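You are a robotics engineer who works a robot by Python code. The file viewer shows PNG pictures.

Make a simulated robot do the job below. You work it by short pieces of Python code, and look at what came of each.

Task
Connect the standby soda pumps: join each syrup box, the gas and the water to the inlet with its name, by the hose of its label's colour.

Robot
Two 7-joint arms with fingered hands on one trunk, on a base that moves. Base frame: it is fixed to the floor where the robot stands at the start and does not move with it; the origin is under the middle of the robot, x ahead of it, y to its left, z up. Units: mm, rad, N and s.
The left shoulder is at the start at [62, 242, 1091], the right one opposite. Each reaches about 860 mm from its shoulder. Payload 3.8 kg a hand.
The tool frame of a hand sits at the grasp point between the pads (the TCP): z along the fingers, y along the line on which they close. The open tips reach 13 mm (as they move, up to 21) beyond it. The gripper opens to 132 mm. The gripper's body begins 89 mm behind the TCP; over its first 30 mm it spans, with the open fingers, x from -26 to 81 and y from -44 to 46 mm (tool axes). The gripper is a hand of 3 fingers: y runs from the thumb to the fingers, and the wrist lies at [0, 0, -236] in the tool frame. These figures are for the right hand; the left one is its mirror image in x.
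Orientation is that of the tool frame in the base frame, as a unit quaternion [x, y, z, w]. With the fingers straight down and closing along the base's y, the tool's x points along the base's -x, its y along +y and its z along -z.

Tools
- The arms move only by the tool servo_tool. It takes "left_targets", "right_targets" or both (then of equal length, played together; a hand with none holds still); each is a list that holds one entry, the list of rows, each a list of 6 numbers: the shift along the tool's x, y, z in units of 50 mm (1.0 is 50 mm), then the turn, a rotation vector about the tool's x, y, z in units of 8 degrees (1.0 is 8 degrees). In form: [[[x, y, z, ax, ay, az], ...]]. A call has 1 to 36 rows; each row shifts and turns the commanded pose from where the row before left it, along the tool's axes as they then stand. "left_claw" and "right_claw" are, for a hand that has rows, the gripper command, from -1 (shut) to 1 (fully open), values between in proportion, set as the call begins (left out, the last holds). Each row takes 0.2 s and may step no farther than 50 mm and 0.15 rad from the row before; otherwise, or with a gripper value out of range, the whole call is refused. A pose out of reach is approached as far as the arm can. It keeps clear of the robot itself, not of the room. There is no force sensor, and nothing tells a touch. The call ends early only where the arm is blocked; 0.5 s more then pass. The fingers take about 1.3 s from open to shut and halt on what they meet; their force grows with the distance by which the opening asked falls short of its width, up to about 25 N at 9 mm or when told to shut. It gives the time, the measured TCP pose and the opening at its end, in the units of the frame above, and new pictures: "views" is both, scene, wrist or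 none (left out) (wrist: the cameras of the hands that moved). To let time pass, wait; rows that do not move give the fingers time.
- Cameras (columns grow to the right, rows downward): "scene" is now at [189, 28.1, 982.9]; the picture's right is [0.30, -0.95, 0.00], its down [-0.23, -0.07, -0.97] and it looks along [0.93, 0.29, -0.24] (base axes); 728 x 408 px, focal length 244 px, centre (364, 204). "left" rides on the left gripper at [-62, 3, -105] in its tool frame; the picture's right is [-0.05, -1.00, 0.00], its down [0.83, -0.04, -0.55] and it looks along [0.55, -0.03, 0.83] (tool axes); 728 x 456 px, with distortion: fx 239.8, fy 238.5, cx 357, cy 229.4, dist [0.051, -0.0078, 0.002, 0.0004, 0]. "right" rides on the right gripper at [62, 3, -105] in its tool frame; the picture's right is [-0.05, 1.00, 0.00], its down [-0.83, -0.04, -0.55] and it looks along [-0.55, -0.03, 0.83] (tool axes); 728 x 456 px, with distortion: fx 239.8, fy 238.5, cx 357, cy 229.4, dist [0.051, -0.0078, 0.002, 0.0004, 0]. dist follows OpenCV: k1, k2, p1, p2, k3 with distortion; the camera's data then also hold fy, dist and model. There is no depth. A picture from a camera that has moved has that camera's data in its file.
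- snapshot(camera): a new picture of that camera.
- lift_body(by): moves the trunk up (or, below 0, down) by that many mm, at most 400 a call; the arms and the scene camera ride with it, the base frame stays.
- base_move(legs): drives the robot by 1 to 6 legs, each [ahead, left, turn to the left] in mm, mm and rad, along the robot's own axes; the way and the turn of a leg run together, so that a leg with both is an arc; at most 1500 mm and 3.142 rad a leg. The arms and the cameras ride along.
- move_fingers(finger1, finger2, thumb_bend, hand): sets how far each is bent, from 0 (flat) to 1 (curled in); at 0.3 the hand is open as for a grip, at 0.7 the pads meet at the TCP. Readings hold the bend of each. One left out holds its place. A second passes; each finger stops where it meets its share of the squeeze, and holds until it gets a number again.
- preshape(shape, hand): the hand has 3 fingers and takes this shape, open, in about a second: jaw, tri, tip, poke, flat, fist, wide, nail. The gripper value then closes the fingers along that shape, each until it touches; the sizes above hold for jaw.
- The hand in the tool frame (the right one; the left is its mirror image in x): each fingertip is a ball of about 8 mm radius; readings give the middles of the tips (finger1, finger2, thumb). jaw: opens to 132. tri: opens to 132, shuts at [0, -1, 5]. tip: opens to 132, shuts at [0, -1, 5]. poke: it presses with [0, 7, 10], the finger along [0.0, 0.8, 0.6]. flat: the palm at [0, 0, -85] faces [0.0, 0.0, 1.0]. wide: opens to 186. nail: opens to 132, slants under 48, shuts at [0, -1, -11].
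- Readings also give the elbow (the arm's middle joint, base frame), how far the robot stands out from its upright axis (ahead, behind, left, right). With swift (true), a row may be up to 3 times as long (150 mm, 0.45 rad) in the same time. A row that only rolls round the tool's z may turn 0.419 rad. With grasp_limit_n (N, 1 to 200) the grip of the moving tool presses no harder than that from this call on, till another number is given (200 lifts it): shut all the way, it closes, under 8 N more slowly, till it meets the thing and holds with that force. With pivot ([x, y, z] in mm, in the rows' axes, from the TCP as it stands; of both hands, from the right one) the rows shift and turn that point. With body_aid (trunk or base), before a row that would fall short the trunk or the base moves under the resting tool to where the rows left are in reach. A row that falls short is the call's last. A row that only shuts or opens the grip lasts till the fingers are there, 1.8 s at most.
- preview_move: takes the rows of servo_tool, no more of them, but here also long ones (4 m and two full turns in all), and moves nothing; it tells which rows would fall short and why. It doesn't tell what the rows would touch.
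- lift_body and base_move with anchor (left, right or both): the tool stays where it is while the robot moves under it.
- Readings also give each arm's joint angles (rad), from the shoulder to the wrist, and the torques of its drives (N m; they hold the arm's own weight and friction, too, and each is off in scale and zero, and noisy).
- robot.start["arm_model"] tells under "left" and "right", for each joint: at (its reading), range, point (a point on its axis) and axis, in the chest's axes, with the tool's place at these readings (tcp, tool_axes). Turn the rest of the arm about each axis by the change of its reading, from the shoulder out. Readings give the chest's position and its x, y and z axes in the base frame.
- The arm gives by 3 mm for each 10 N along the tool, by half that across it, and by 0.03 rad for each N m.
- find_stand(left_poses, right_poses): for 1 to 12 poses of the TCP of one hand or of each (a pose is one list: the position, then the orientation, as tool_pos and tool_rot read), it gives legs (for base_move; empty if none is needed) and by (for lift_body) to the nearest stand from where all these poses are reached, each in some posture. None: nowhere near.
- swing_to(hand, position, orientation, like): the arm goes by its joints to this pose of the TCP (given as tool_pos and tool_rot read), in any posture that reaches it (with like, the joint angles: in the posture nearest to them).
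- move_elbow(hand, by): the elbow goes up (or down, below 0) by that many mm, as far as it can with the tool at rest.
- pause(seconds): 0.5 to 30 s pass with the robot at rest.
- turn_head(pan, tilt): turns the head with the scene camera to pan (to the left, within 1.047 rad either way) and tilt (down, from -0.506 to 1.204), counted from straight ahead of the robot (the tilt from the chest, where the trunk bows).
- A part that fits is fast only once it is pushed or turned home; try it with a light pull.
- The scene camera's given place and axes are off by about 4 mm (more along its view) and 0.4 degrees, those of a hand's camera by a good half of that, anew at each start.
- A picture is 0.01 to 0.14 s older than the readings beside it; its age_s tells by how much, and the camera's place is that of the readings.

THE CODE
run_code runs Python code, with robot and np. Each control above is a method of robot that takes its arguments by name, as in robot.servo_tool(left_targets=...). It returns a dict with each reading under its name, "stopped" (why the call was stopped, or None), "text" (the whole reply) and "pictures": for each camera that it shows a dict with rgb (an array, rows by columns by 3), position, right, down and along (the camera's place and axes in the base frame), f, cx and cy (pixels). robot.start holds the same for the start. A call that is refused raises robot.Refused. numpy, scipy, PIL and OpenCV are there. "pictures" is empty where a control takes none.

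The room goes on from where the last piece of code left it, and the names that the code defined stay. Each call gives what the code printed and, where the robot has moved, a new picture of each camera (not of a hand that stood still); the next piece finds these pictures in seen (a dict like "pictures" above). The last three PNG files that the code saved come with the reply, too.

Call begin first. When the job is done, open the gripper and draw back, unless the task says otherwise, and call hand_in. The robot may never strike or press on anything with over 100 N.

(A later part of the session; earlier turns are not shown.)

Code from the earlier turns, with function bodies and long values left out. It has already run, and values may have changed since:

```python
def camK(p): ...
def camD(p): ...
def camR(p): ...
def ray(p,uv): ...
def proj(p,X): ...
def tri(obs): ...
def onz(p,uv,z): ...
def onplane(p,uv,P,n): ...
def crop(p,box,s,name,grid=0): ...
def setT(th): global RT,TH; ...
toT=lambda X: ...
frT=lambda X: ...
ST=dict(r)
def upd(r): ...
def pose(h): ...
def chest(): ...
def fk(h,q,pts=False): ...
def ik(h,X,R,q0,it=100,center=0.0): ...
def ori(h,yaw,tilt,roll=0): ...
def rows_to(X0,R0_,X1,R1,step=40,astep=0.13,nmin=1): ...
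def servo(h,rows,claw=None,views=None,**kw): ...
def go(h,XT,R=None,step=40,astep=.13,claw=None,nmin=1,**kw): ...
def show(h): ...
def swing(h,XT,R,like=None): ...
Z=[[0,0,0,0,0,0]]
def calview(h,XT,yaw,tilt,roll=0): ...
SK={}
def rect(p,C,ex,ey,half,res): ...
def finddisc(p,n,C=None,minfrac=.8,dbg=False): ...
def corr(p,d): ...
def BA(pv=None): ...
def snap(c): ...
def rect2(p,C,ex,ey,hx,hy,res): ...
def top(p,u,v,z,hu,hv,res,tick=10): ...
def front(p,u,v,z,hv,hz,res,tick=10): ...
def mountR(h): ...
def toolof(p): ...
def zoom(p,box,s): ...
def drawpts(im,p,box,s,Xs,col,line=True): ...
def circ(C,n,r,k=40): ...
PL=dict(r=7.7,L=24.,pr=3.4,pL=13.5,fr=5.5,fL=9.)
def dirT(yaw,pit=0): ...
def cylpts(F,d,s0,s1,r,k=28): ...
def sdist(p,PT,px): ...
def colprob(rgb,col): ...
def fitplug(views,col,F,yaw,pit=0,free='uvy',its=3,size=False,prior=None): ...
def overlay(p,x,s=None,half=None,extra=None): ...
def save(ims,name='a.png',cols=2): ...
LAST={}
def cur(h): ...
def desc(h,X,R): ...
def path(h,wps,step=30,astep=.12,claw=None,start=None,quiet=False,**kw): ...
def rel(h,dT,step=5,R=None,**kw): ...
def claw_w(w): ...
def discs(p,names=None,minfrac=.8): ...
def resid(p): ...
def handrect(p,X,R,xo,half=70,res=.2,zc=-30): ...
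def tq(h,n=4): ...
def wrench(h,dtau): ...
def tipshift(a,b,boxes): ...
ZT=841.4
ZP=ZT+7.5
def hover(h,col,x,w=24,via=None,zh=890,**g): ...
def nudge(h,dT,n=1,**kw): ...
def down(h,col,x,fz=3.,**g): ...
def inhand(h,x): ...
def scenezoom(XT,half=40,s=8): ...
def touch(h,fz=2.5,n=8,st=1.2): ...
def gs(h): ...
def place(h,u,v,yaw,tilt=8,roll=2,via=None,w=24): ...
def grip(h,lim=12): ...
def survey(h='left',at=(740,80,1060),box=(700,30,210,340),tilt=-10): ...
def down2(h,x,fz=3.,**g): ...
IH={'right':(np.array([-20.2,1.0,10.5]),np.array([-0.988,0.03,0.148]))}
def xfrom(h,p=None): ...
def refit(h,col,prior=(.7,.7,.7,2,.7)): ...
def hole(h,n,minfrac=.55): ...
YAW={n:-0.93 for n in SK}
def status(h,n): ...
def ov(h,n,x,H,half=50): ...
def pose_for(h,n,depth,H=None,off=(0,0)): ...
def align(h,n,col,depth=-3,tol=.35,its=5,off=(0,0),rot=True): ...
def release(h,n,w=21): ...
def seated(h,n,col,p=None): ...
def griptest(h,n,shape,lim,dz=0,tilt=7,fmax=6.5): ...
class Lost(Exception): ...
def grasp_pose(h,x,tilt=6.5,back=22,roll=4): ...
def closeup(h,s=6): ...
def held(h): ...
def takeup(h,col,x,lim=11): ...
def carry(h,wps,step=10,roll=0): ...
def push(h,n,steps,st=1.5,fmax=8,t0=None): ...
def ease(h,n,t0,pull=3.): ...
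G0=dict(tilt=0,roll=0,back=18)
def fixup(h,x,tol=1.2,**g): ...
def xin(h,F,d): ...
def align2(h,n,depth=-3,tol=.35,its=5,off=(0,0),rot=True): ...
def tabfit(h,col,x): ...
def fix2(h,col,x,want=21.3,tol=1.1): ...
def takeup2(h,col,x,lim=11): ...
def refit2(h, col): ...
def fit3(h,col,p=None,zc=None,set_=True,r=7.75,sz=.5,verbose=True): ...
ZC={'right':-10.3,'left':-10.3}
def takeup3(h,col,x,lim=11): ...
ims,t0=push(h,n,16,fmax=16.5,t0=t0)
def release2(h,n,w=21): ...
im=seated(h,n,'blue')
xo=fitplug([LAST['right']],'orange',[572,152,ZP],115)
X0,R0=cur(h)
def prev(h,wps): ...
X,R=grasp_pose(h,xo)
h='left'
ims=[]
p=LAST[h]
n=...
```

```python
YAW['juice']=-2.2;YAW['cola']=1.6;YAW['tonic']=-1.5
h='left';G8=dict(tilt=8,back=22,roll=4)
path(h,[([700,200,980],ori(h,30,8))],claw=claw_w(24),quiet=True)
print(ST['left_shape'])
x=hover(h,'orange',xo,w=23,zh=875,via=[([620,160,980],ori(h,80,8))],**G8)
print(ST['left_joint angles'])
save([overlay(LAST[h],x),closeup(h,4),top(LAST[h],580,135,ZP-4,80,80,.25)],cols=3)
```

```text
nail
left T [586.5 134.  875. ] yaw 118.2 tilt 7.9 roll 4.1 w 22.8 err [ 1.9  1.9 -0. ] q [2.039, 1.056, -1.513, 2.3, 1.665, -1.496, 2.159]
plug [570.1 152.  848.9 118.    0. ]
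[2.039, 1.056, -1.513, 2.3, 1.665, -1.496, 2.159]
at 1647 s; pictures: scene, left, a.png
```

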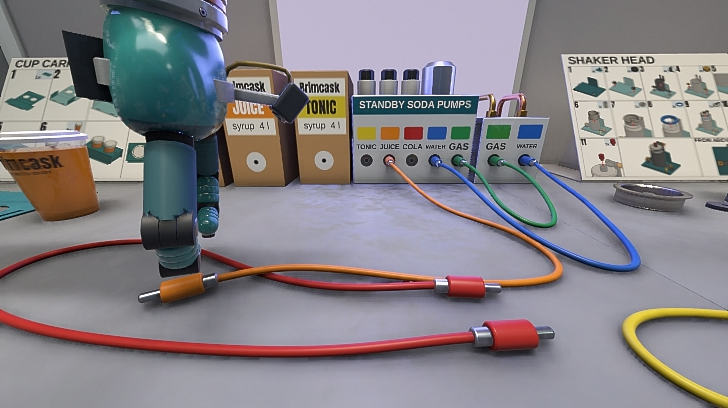

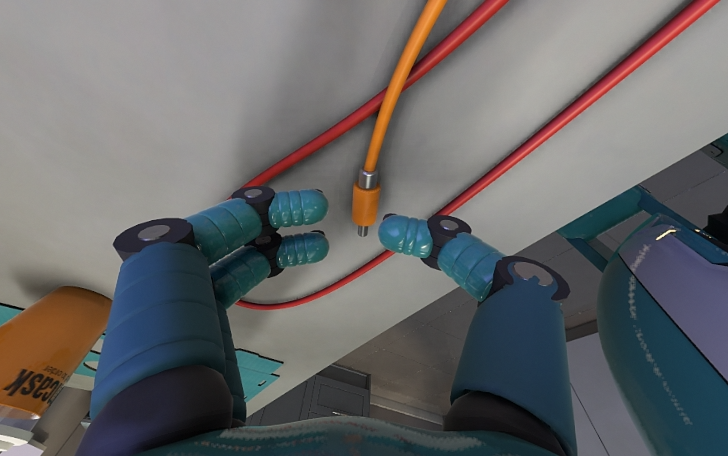

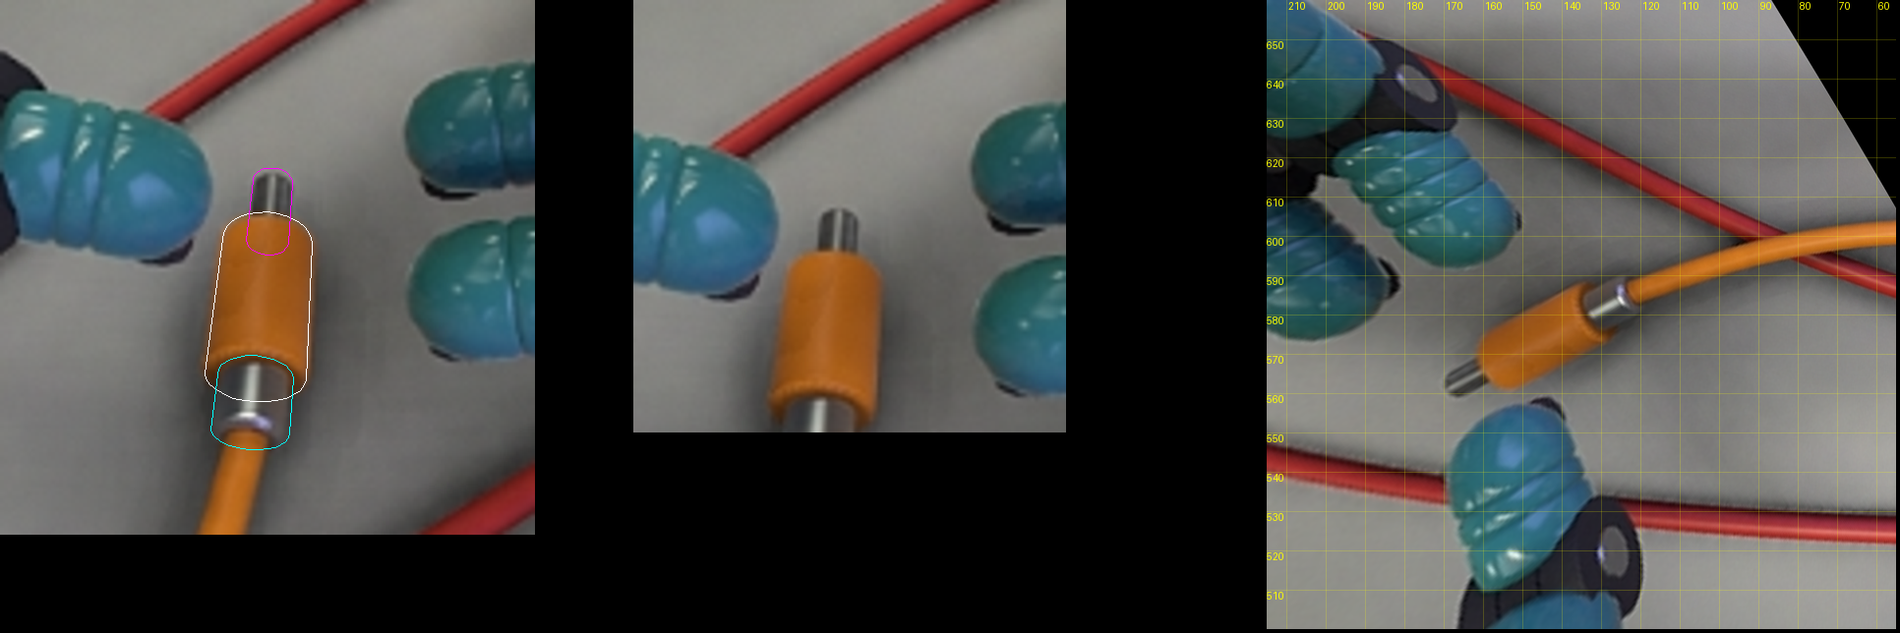

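```python
h='left'
x=down(h,'orange',x,fz=2.2,**G8)
x2,F,d=tabfit(h,'orange',x)
print(gs(h))
save([overlay(LAST[h],x2,half=50,s=6),scenezoom(x[:3],60,5)])
```

```text
plug [571.2 152.9 848.9 117.6   0. ]
  z 842.4 [ 0.2 -0.1 -0.3]
  z 840.5 [ 0.1 -0.3 -0. ]
  z 839.2 [ 0.2 -0.  -0.1]
  z 838.5 [-0.1  0.2  2.9]
left T [582.  135.8 838.5] yaw 118.7 tilt 8.1 roll 3.7 w 22.8 target [581.5 135.2 838.4]
on table, in hand [21.9 -0.3 -7.5] [0.99  0.005 0.141]
('w 22.8', array([ 19.3,  18.2, -20.5]), array([-10.4, -11.4, -12. ]), [0.69, 0.69, 0.53])
at 1662 s; pictures: scene, left, a.png
```

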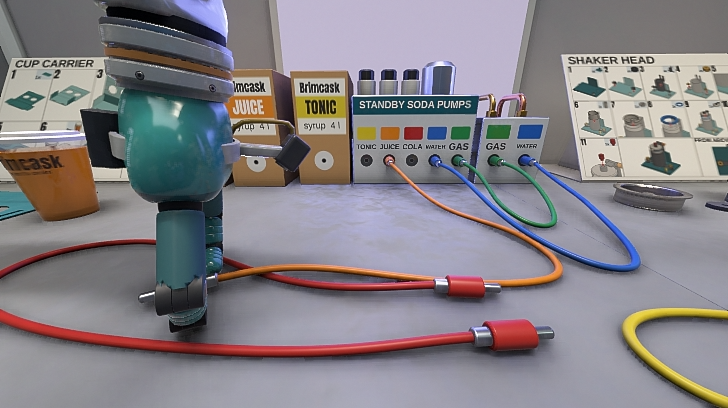

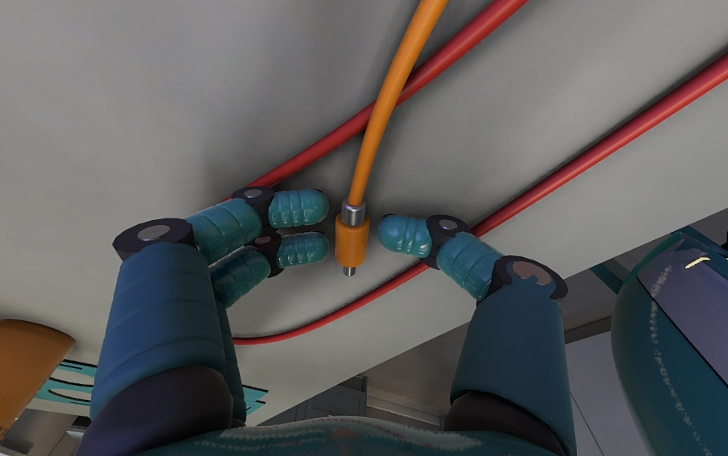

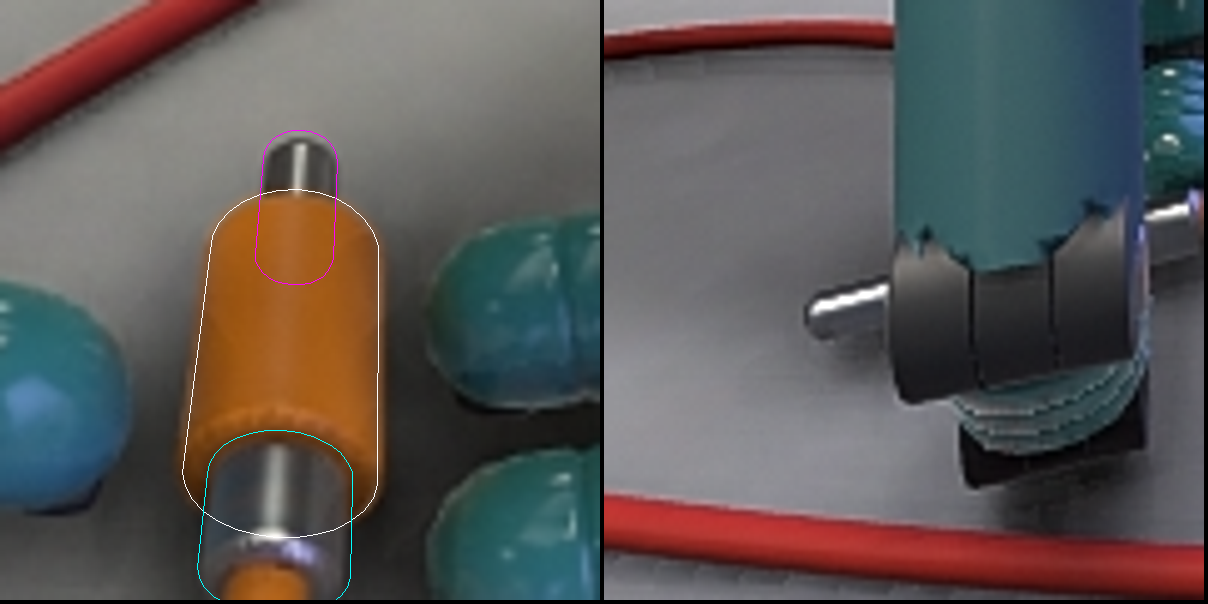

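```python
h='left'
IH[h]=(F,d);ZC[h]=-10.0;x=fit3(h,'orange');ims=[overlay(LAST[h],x,half=50,s=6)]
try:
    x=takeup3(h,'orange',x2);ims+=[overlay(LAST[h],x,half=50,s=6)]
except Lost: print('lost')
save(ims)
```

```text
fit3 F [21.2 -0.3 -8.4] len 17.3 y -0.5 z -10.2 yaw 0.7 pitch(tool) 6.0
on table, in hand [21.9 -0.3 -7.5] [0.99  0.005 0.141]
fit3 F [21.7 -2.6 -8.3] len 17.8 y -1.7 z -10.1 yaw -3.0 pitch(tool) 5.9
fit3 F [21.6 -2.6 -8.2] len 17.7 y -1.6 z -10.1 yaw -3.3 pitch(tool) 6.1
grip ('w 9.1', array([  9.8,  12.2, -14.7]), array([-10.7, -11.3, -12.1]), [0.73, 0.73, 0.56]) -> ('w 8.6', array([  9.8,  11.9, -14.7]), array([-10.7, -10.1, -12.1]), [0.73, 0.73, 0.56])
fit3 F [21.3 -2.7 -8.1] len 17.4 y -1.6 z -10.1 yaw -3.4 pitch(tool) 6.4
at 1667 s; pictures: scene, left, a.png
```

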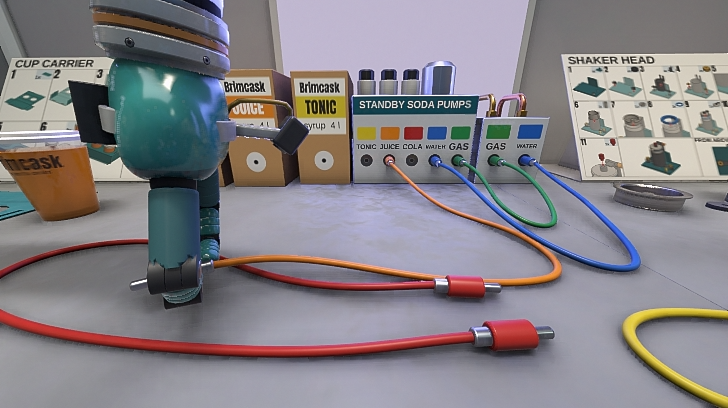

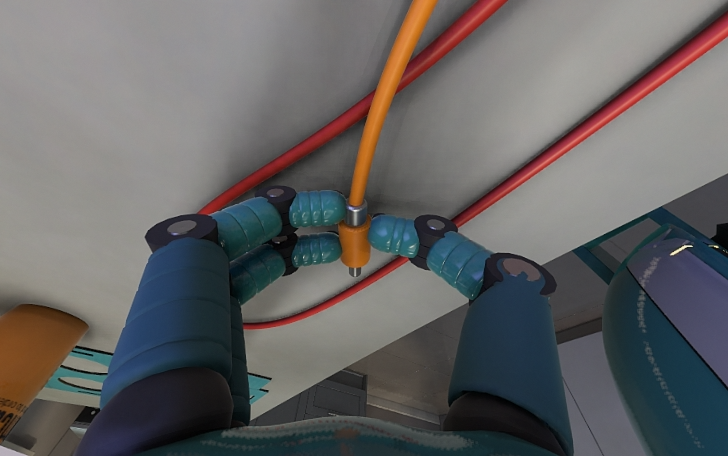

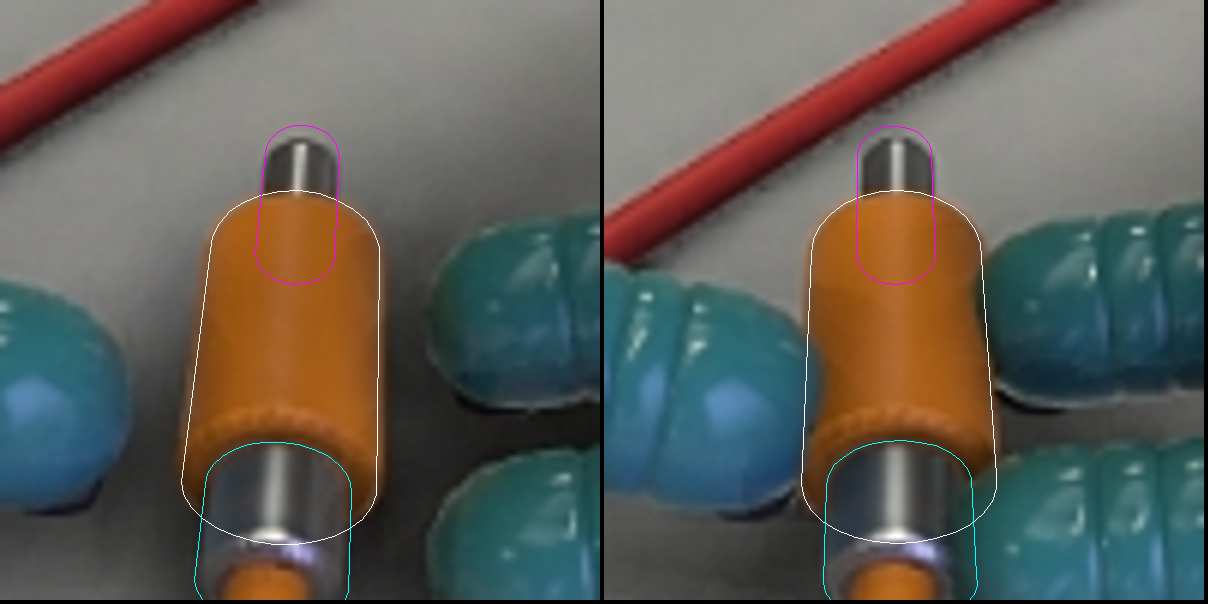

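```python
POFF={'left':2.1,'right':0.}
def fit4(h,col):
    sx=-1 if h=='right' else 1
    def pit(dp):
        F,d=IH[h];t=(sx*4-F[0])/d[0];C=F+d*t;p_=np.arcsin(d[2])+np.radians(dp);y_=np.arctan2(d[1],sx*d[0])
        d=np.array([sx*np.cos(p_)*np.cos(y_),np.cos(p_)*np.sin(y_),np.sin(p_)]);IH[h]=(C-d*t,d)
    fit3(h,col);pit(POFF[h]);return xfrom(h)
h='left';n='juice'
try:
    ims=carry(h,[([600,140,890],110,8,-2),([680,160,900],75,8,0),([760,190,900],35,8,0),([812,206,892],0,8,0),([836,207,884],-5,8,0)],step=14)
    x=fit4(h,'orange');x,H,ax,lat=status(h,n)
    save([ov(h,n,x,H)])
except Lost: print('lost')
```

```text
left T [599.8 138.2 889.6] yaw 110.5 tilt 7.7 roll 2.4 w 8.9 [ 10.1  11.9 -14.7]
left T [682.  158.6 898.1] yaw 75.1 tilt 8.0 roll -0.0 w 8.6 [ 10.1  11.9 -14.7]
left T [757.3 192.1 900.8] yaw 35.1 tilt 8.0 roll -0.2 w 8.6 [ 10.1  11.9 -14.7]
left T [813.5 205.  892.6] yaw -0.2 tilt 8.0 roll 0.1 w 8.6 [ 10.1  11.9 -14.7]
left T [835.8 207.7 882.3] yaw -4.9 tilt 8.0 roll 0.2 w 8.6 [ 10.1  11.9 -14.7]
fit3 F [ 22.   -3.9 -14.5] len 18.7 y -1.8 z -10.1 yaw -6.5 pitch(tool) -13.5
juice depth -27.4  dv 2.9 dz 12.6  yaw 4.2 pitch 19.3  hole-SK [ 0.   0.5 -0.3]
at 1678 s; pictures: scene, left, a.png
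```

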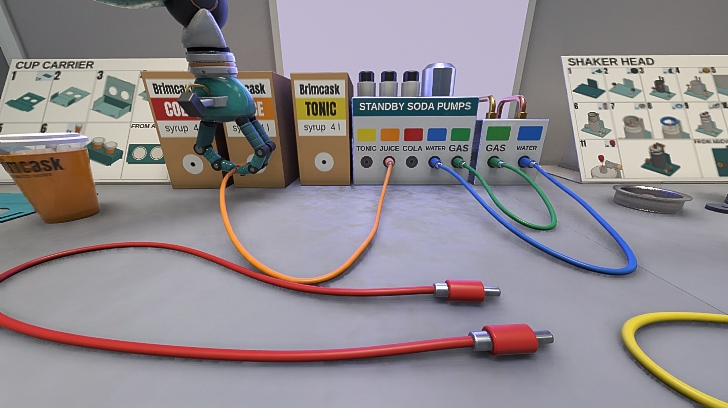

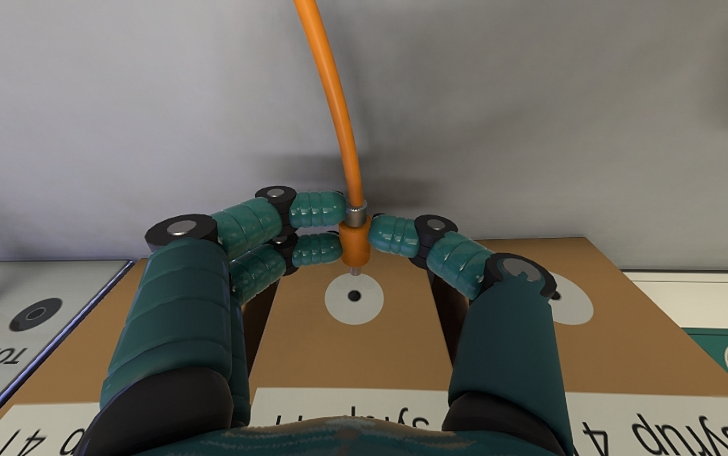

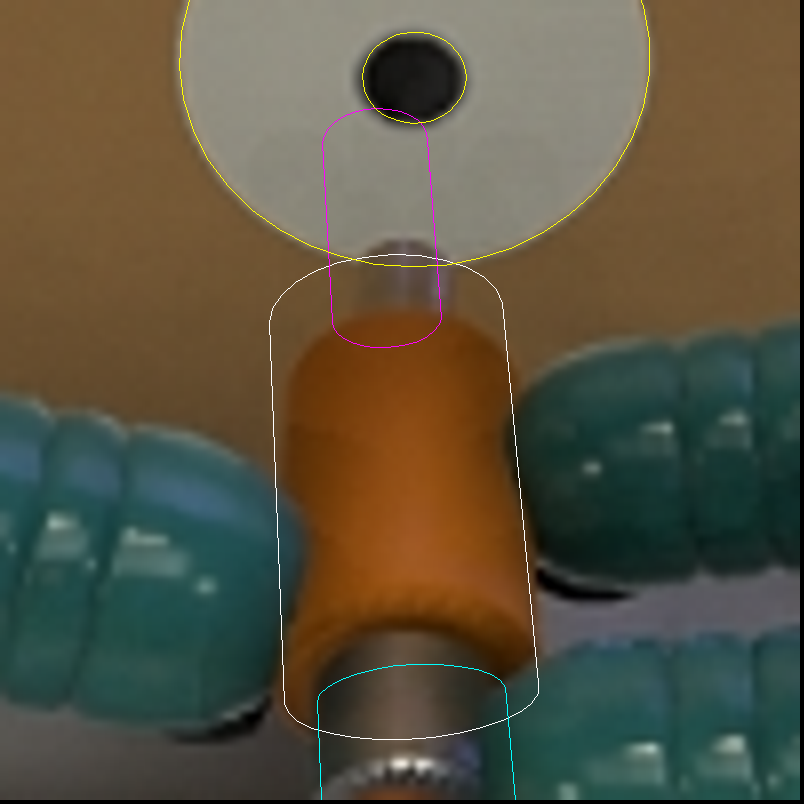

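```python
def setIH(h,ln,y,z,yaw,pit):
    sx=-1 if h=='right' else 1;p_=np.radians(pit);y_=np.radians(yaw)
    d=np.array([sx*np.cos(p_)*np.cos(y_),np.cos(p_)*np.sin(y_),np.sin(p_)]);IH[h]=(np.array([sx*4,y,z])+d*ln,d)
h='left';n='juice'
setIH(h,17.3,-1.6,-10.1,-3.4,8.3)
x,H,ax,lat=status(h,n)
ims=[ov(h,n,x,H)]
x,H,ax,lat=align2(h,n,depth=-4)
print(desc(h,*toolof(LAST[h])))
ims+=[ov(h,n,x,H)]
save(ims)
```

```text
juice depth -26.9  dv 0.8 dz 1.7  yaw 0.7 pitch -0.3  hole-SK [ 0.   0.5 -0.3]
juice depth -26.9  dv 0.8 dz 1.7  yaw 0.7 pitch -0.3  hole-SK [ 0.   0.5 -0.3]
juice depth -7.4  dv -1.0 dz 0.1  yaw -0.4 pitch 0.2  hole-SK [-0.   0.6  0.1]
juice depth -4.8  dv -0.2 dz -0.0  yaw -0.3 pitch 0.2  hole-SK [-0.   1.4  0.1]
left T [857.8 207.2 880.7] yaw -5.8 tilt 8.5 roll 0.3 w 8.6
at 1681 s; pictures: scene, left, a.png
```

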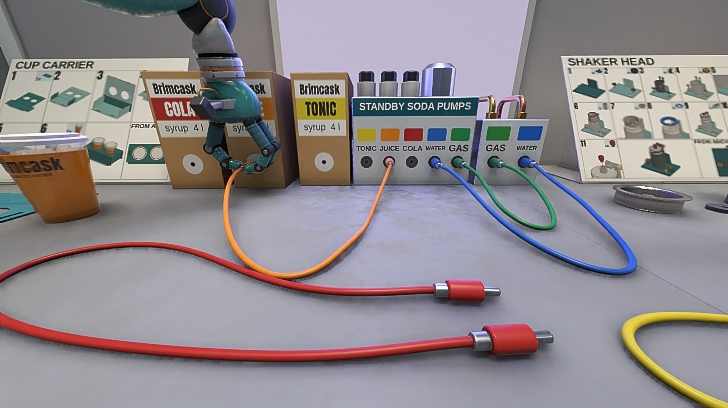

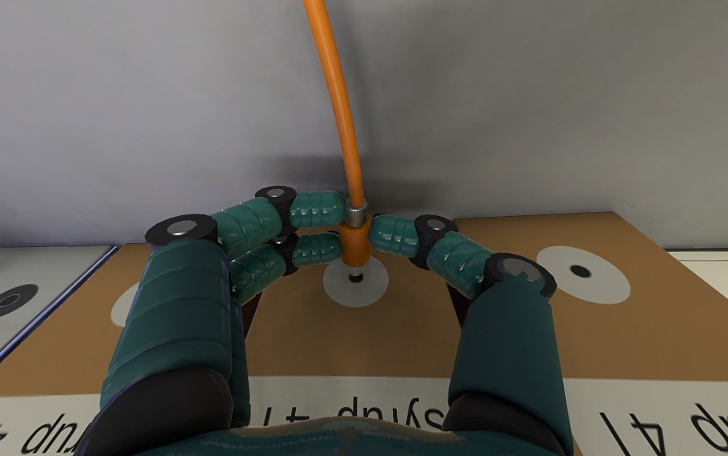

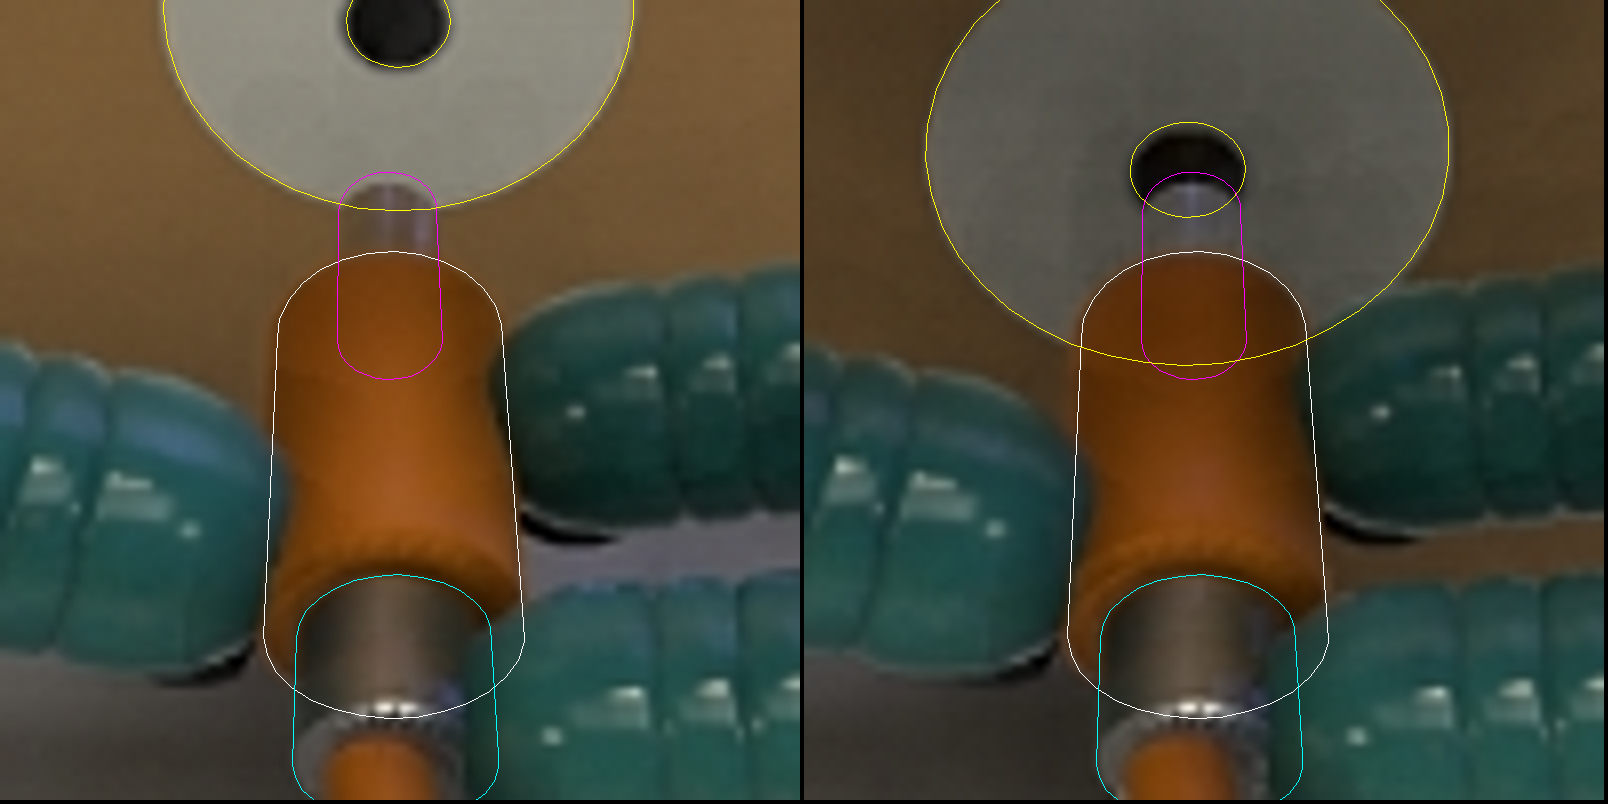

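```python
h='left';n='juice'
servo(h,Z*2,claw=-1,grasp_limit_n=15);upd(robot.pause(seconds=.5));cur(h)
ims,t0=push(h,n,10,st=1.2,fmax=5.5)
save(ims,cols=5)
```

```text
e [-2.2 -0.3  0.3] F [ 0.  -0.4 -0.2] [ 10.1  12.6 -14.7]
  e [-1.4  0.3  0.5] F [ 0.  -0.5 -0.2] [ 10.1  12.6 -14.7]
  e [ 1.  -0.4 -0.1] F [ 0.1 -0.3 -0.3] [ 10.1  12.6 -14.7]
  e [ 0.6  0.4 -0.2] F [-0.4  0.1 -0.8] [ 10.1  12.6 -14.7]
  e [ 3.4  0.3 -0.1] F [-1.2  1.3 -0.6] [  9.7  10.8 -14.7]
  e [ 3.4  0.1 -0.3] F [-2.3  0.9 -0.3] [  9.7  10.8 -14.7]
  e [ 3.6  0.2 -0.3] F [-3.   0.8 -0.4] [  9.7  10.8 -14.7]
  e [ 3.7  0.2 -0.3] F [-2.4  0.6 -0.6] [  9.7  10.8 -14.7]
  e [ 4.5 -1.1  0. ] F [-4.7  0.5 -0.4] [  9.7  10.8 -14.7]
  e [6.5 0.  0.3] F [-4.2  0.6 -0.5] [  9.7  10.8 -14.7]
at 1703 s; pictures: scene, left, a.png
```

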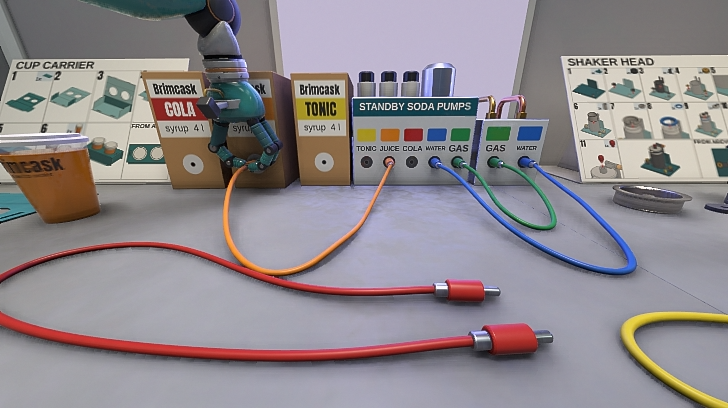

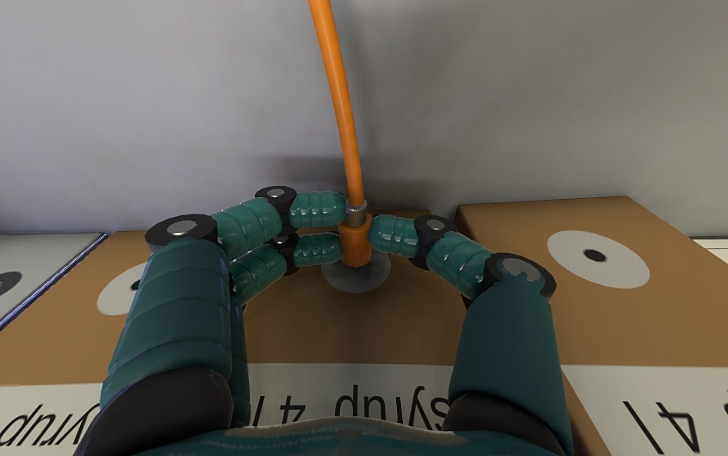

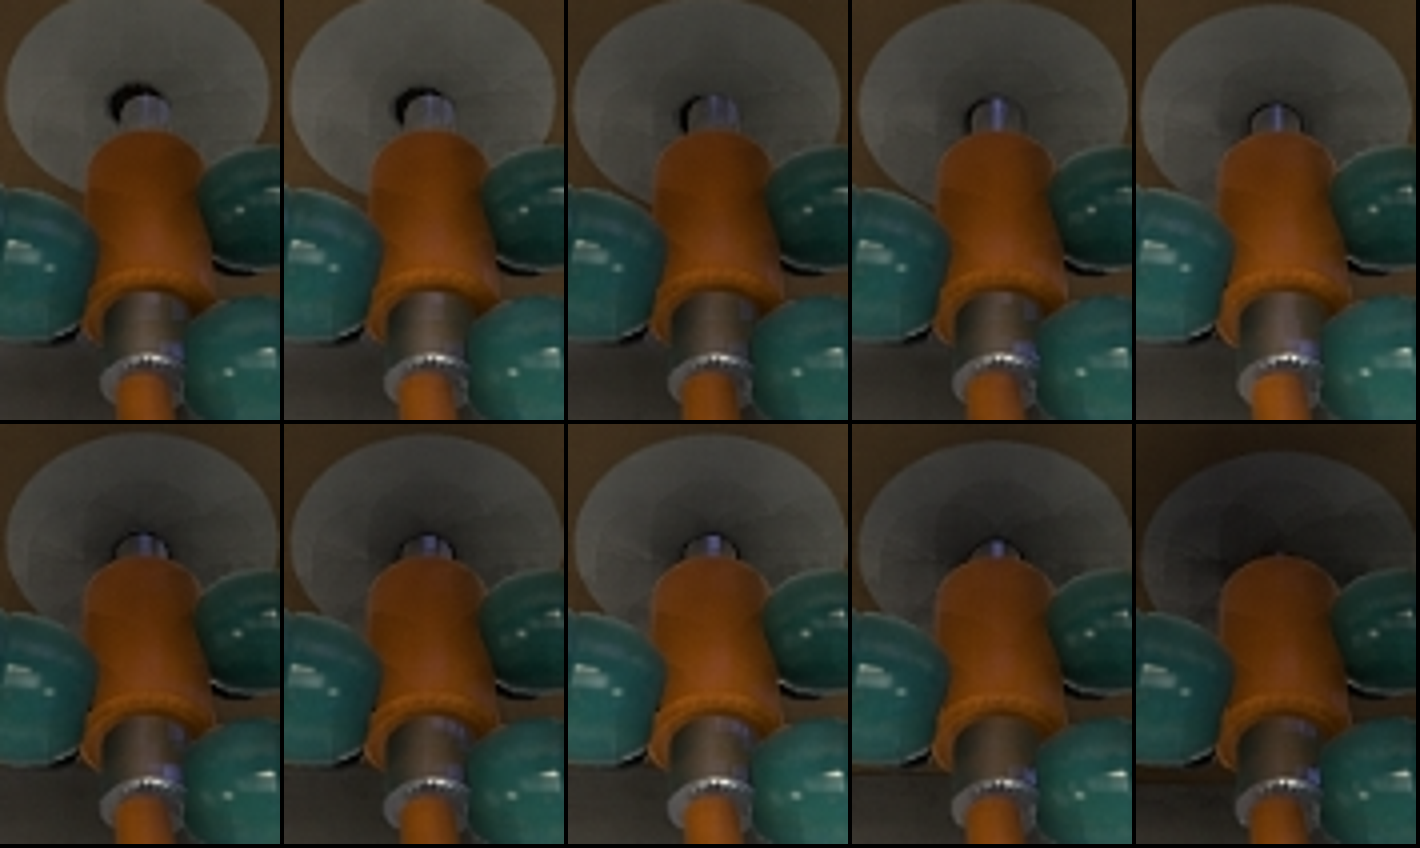

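```python
def push2(h,n,t0,fmax=15.5,emax=17.5,steps=14):
    ims=[]
    for i in range(steps):
        X,R=nudge(h,dirT(YAW[n])*1.4);F=wrench(h,tq(h,2)-t0);x=xfrom(h);e=x[:3]+dirT(x[3],x[4])*PL['pL']-SK[n]
        print('  e',e.round(1),'F',F.round(1),gs(h)[1]);y0=195 if ST[h+'_shape']=='nail' else 175
        ims.append(np.array(zoom(LAST[h],(322,y0,392,y0+105),4))[::-1,::-1])
        if np.linalg.norm(F)>fmax or e[0]>emax:break
    return ims
h='left';n='juice'
ims=push2(h,n,t0)
save(ims,cols=6)
```

```text
e [ 9.3  0.1 -0.5] F [-5.6  0.7 -0.6] [  9.7  10.8 -14.7]
  e [ 9.7  0.1 -0.5] F [-6.8  1.  -0.3] [  9.7  10.8 -14.7]
  e [10.2  0.3  0.4] F [-9.6  0.8 -0.4] [  9.7  11.8 -14.7]
  e [11.5 -0.3  0.3] F [-11.2   1.1  -1.3] [  9.7  11.  -14.7]
  e [11.9 -0.4  0.2] F [-11.8   1.2  -0.3] [  9.7  11.  -14.7]
  e [11.1 -0.5  0.7] F [-12.8   1.2  -0.4] [  9.7  11.  -15.5]
  e [14.  -0.4  1.6] F [-11.4   0.8  -1.8] [  9.7  11.  -15.5]
  e [15.1 -0.2 -0.2] F [-11.4   0.5  -0.7] [  9.7  11.  -15.5]
  e [15.4 -0.3 -0.5] F [-14.8   1.2  -0.7] [  9.7  11.  -15.5]
  e [15.5 -0.3 -0.6] F [-15.3   1.5  -0.3] [  9.7  11.  -15.5]
  e [15.6 -0.6 -0.3] F [-17.6   1.6  -1.4] [ 11.1  11.  -15.5]
at 1725 s; pictures: scene, left, a.png
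```

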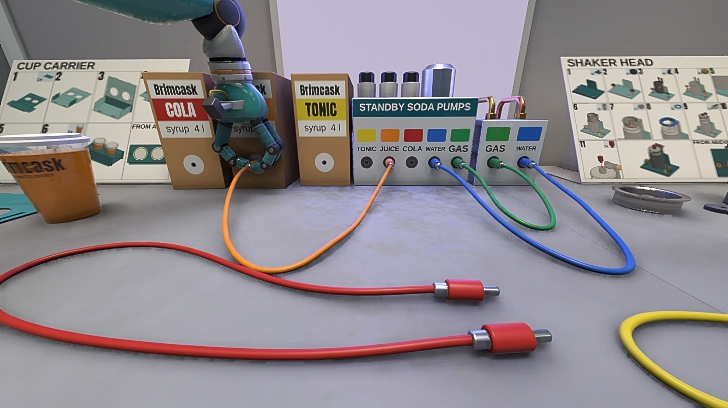

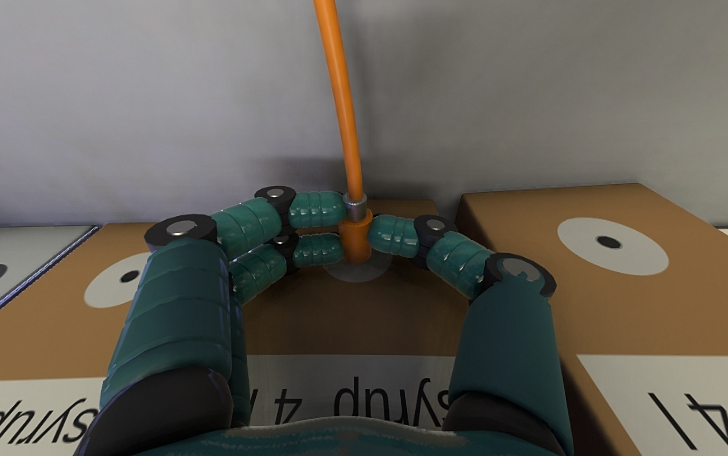

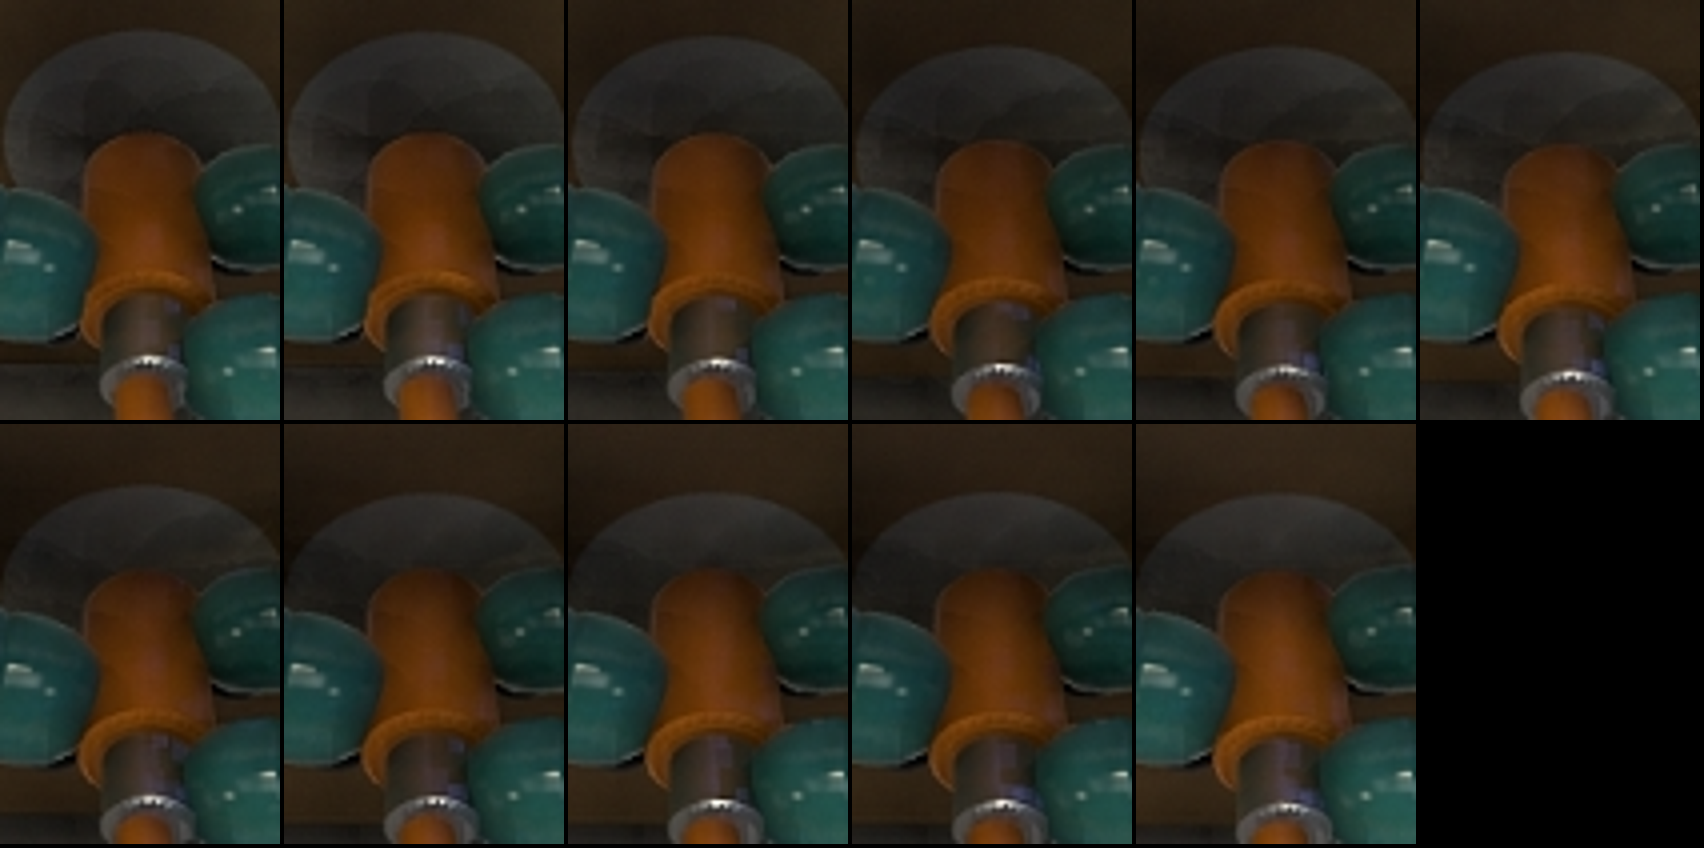

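```python
h='left';n='juice'
ease(h,n,t0);release2(h,n)
im=seated(h,n,'orange')
save([im,np.array(zoom(LAST[h],(300,190,420,310),6))[::-1,::-1]],'b.png')
```

```text
e [15.6 -0.5 -0.3] F [-17.5   1.7  -1.3]
  e [15.4 -0.5 -0.4] F [-13.7   2.8  -0.3]
  e [15.2 -0.4 -0.2] F [-8.5  1.2 -2.1]
  e [15.8  0.2  0.6] F [-3.8  0.5 -2.3]
  e [15.3  0.1  0.7] F [ 2.4 -0.1  0. ]
('w 22.0', array([ 18.5,  18.9, -19.7]), array([-11.3, -10.4, -12.2]), [0.69, 0.69, 0.53])
juice disc True front face - socket [ 1.3 -0.1  0. ]
at 1744 s; pictures: scene, left, b.png
```

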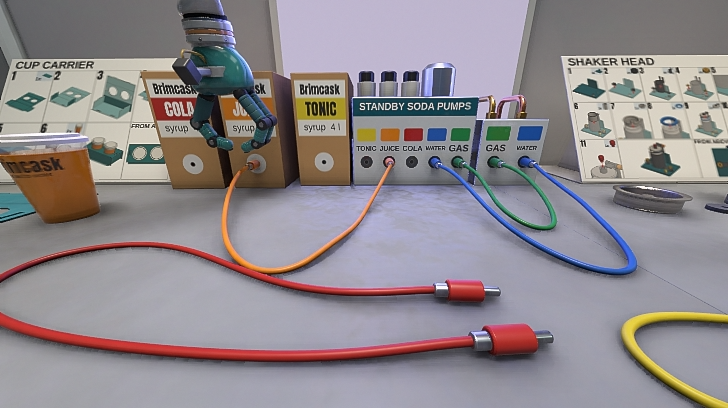

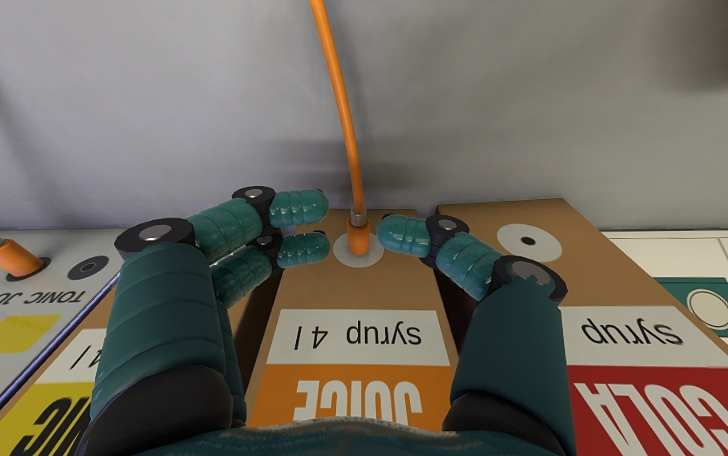

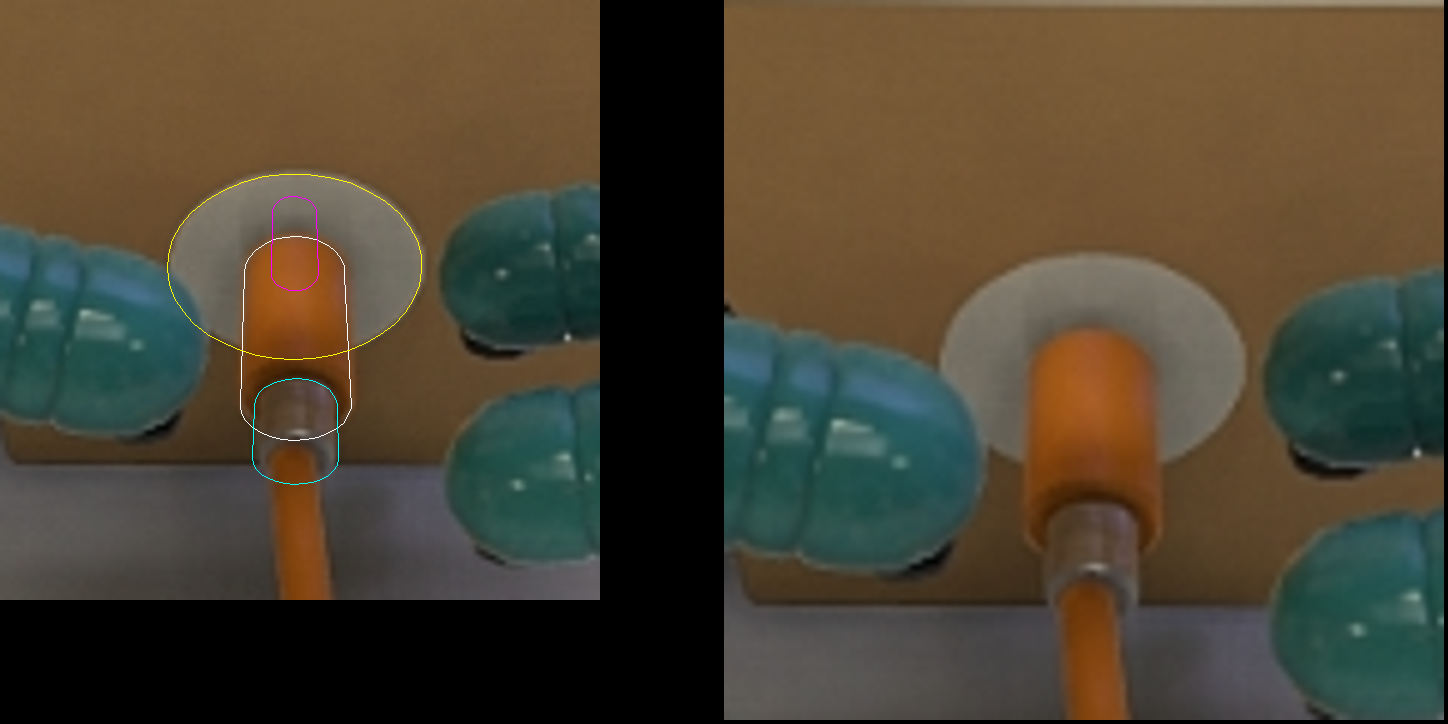

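```python
h='left'
path(h,[([780,190,980],ori(h,0,5)),([640,40,1070],ori(h,0,-10))],claw=1,quiet=True)
save([top(LAST[h],680,20,ZP,240,420,.5,50)])
xr=fitplug([LAST[h]],'red',[578,-90,ZP],-90);xn=fitplug([LAST[h]],'red',[535,-100,ZP],-90);print(xr[:5],xn[:5])
```

```text
[577.087 -89.725 848.9   -92.981   0.   ] [534.758 -99.404 848.9   -86.863   0.   ]
at 1747 s; pictures: scene, left, a.png
```

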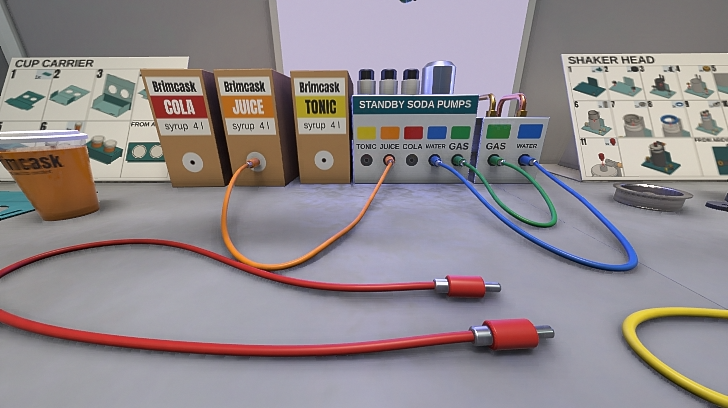

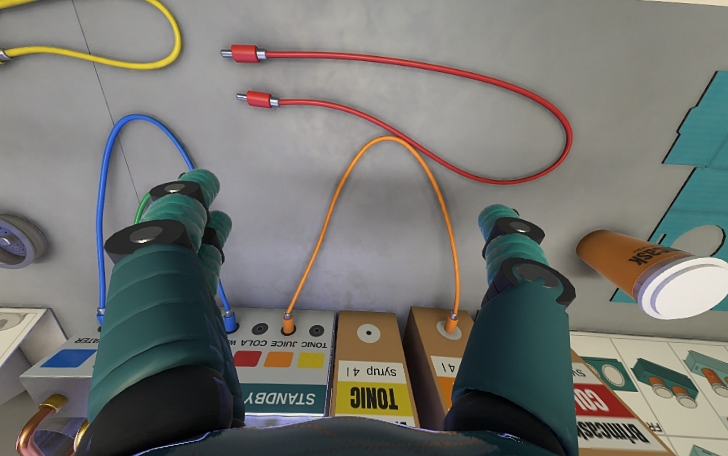

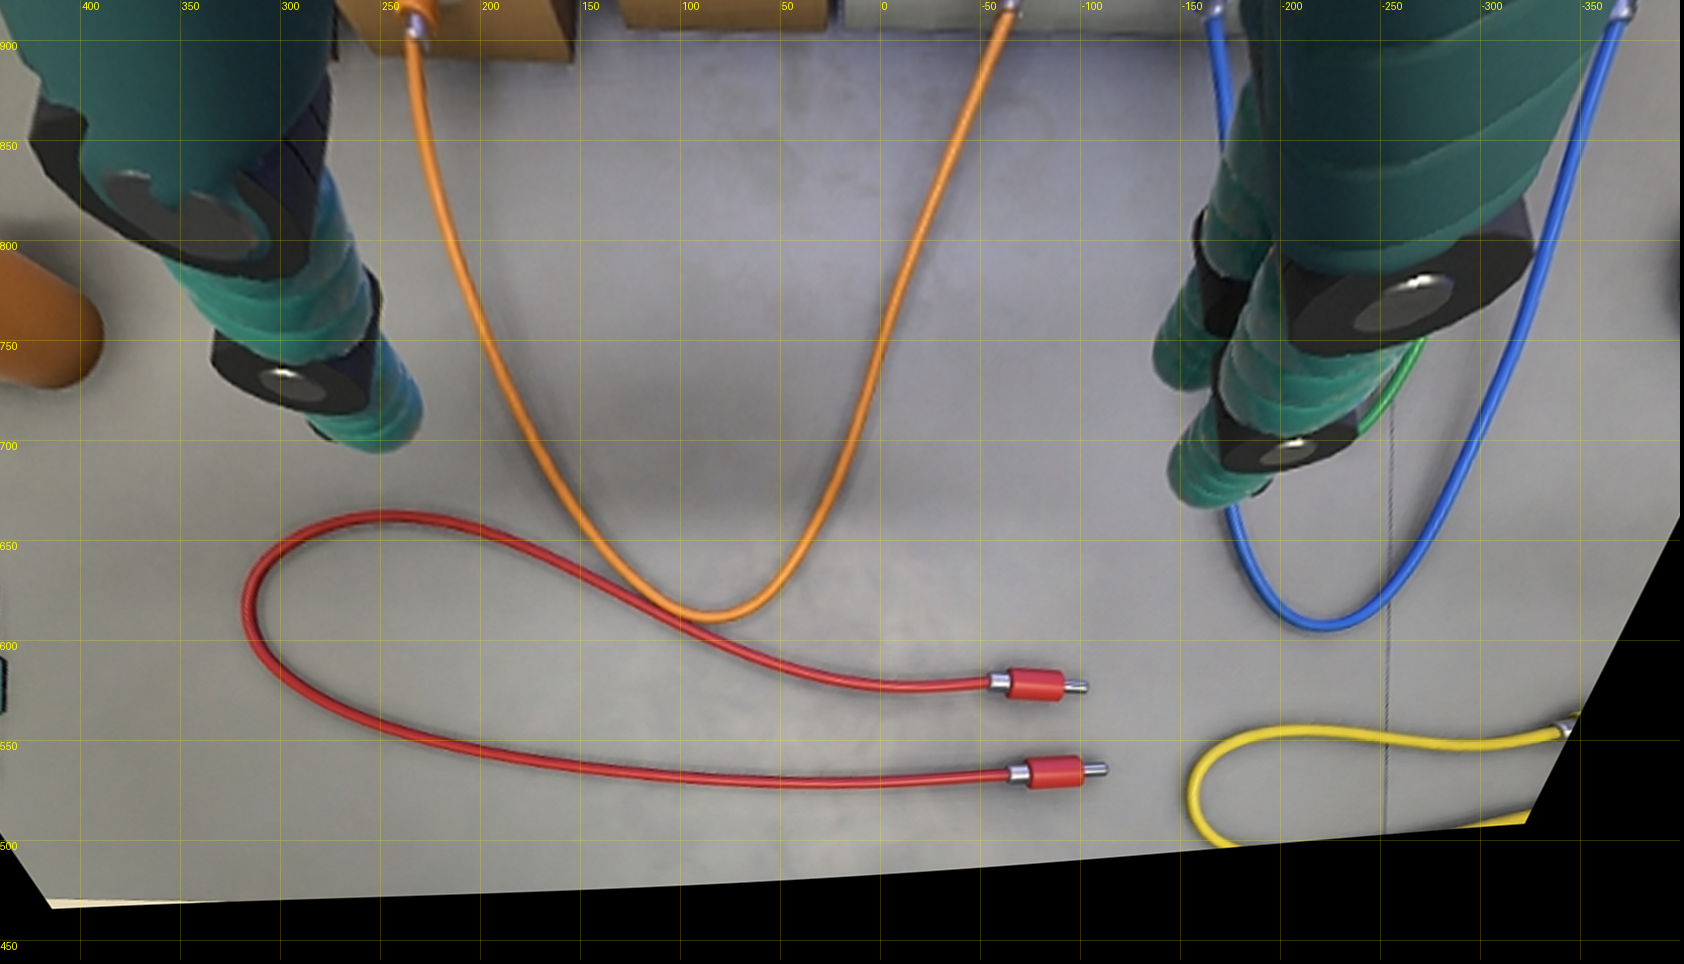

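```python
h='left'
upd(robot.preshape(shape='jaw',hand=h))
x=hover(h,'red',xr,w=23,zh=885,via=[([600,-20,1000],ori(h,-50,0))],**G0)
ims=[overlay(LAST[h],x)]
x=down(h,'red',x,fz=2.,**G0)
ims+=[closeup(h,4)]
save(ims)
```

```text
left T [578.5 -71.7 887.1] yaw -92.9 tilt -0.0 roll -0.1 w 23.4 err [0.5 0.  2.1] q [2.025, 0.489, -1.328, 1.904, 1.632, -1.525, -1.342]
plug [574.5 -90.6 848.9 -93.5   0. ]
plug [575.3 -91.9 848.9 -93.8   0. ]
  z 857.5 [-0.2  0.1 -0. ]
  z 856.2 [-0.1  0.1 -0.1]
  z 853.4 [0.  0.1 0.7]
  z 855.0 [-0.1  0.2  5.5]
left T [578.1 -72.2 855. ] yaw -93.4 tilt 0.1 roll -0.0 w 24.5 target [576.4 -73.9 854.6]
at 1768 s; pictures: scene, left, a.png
```

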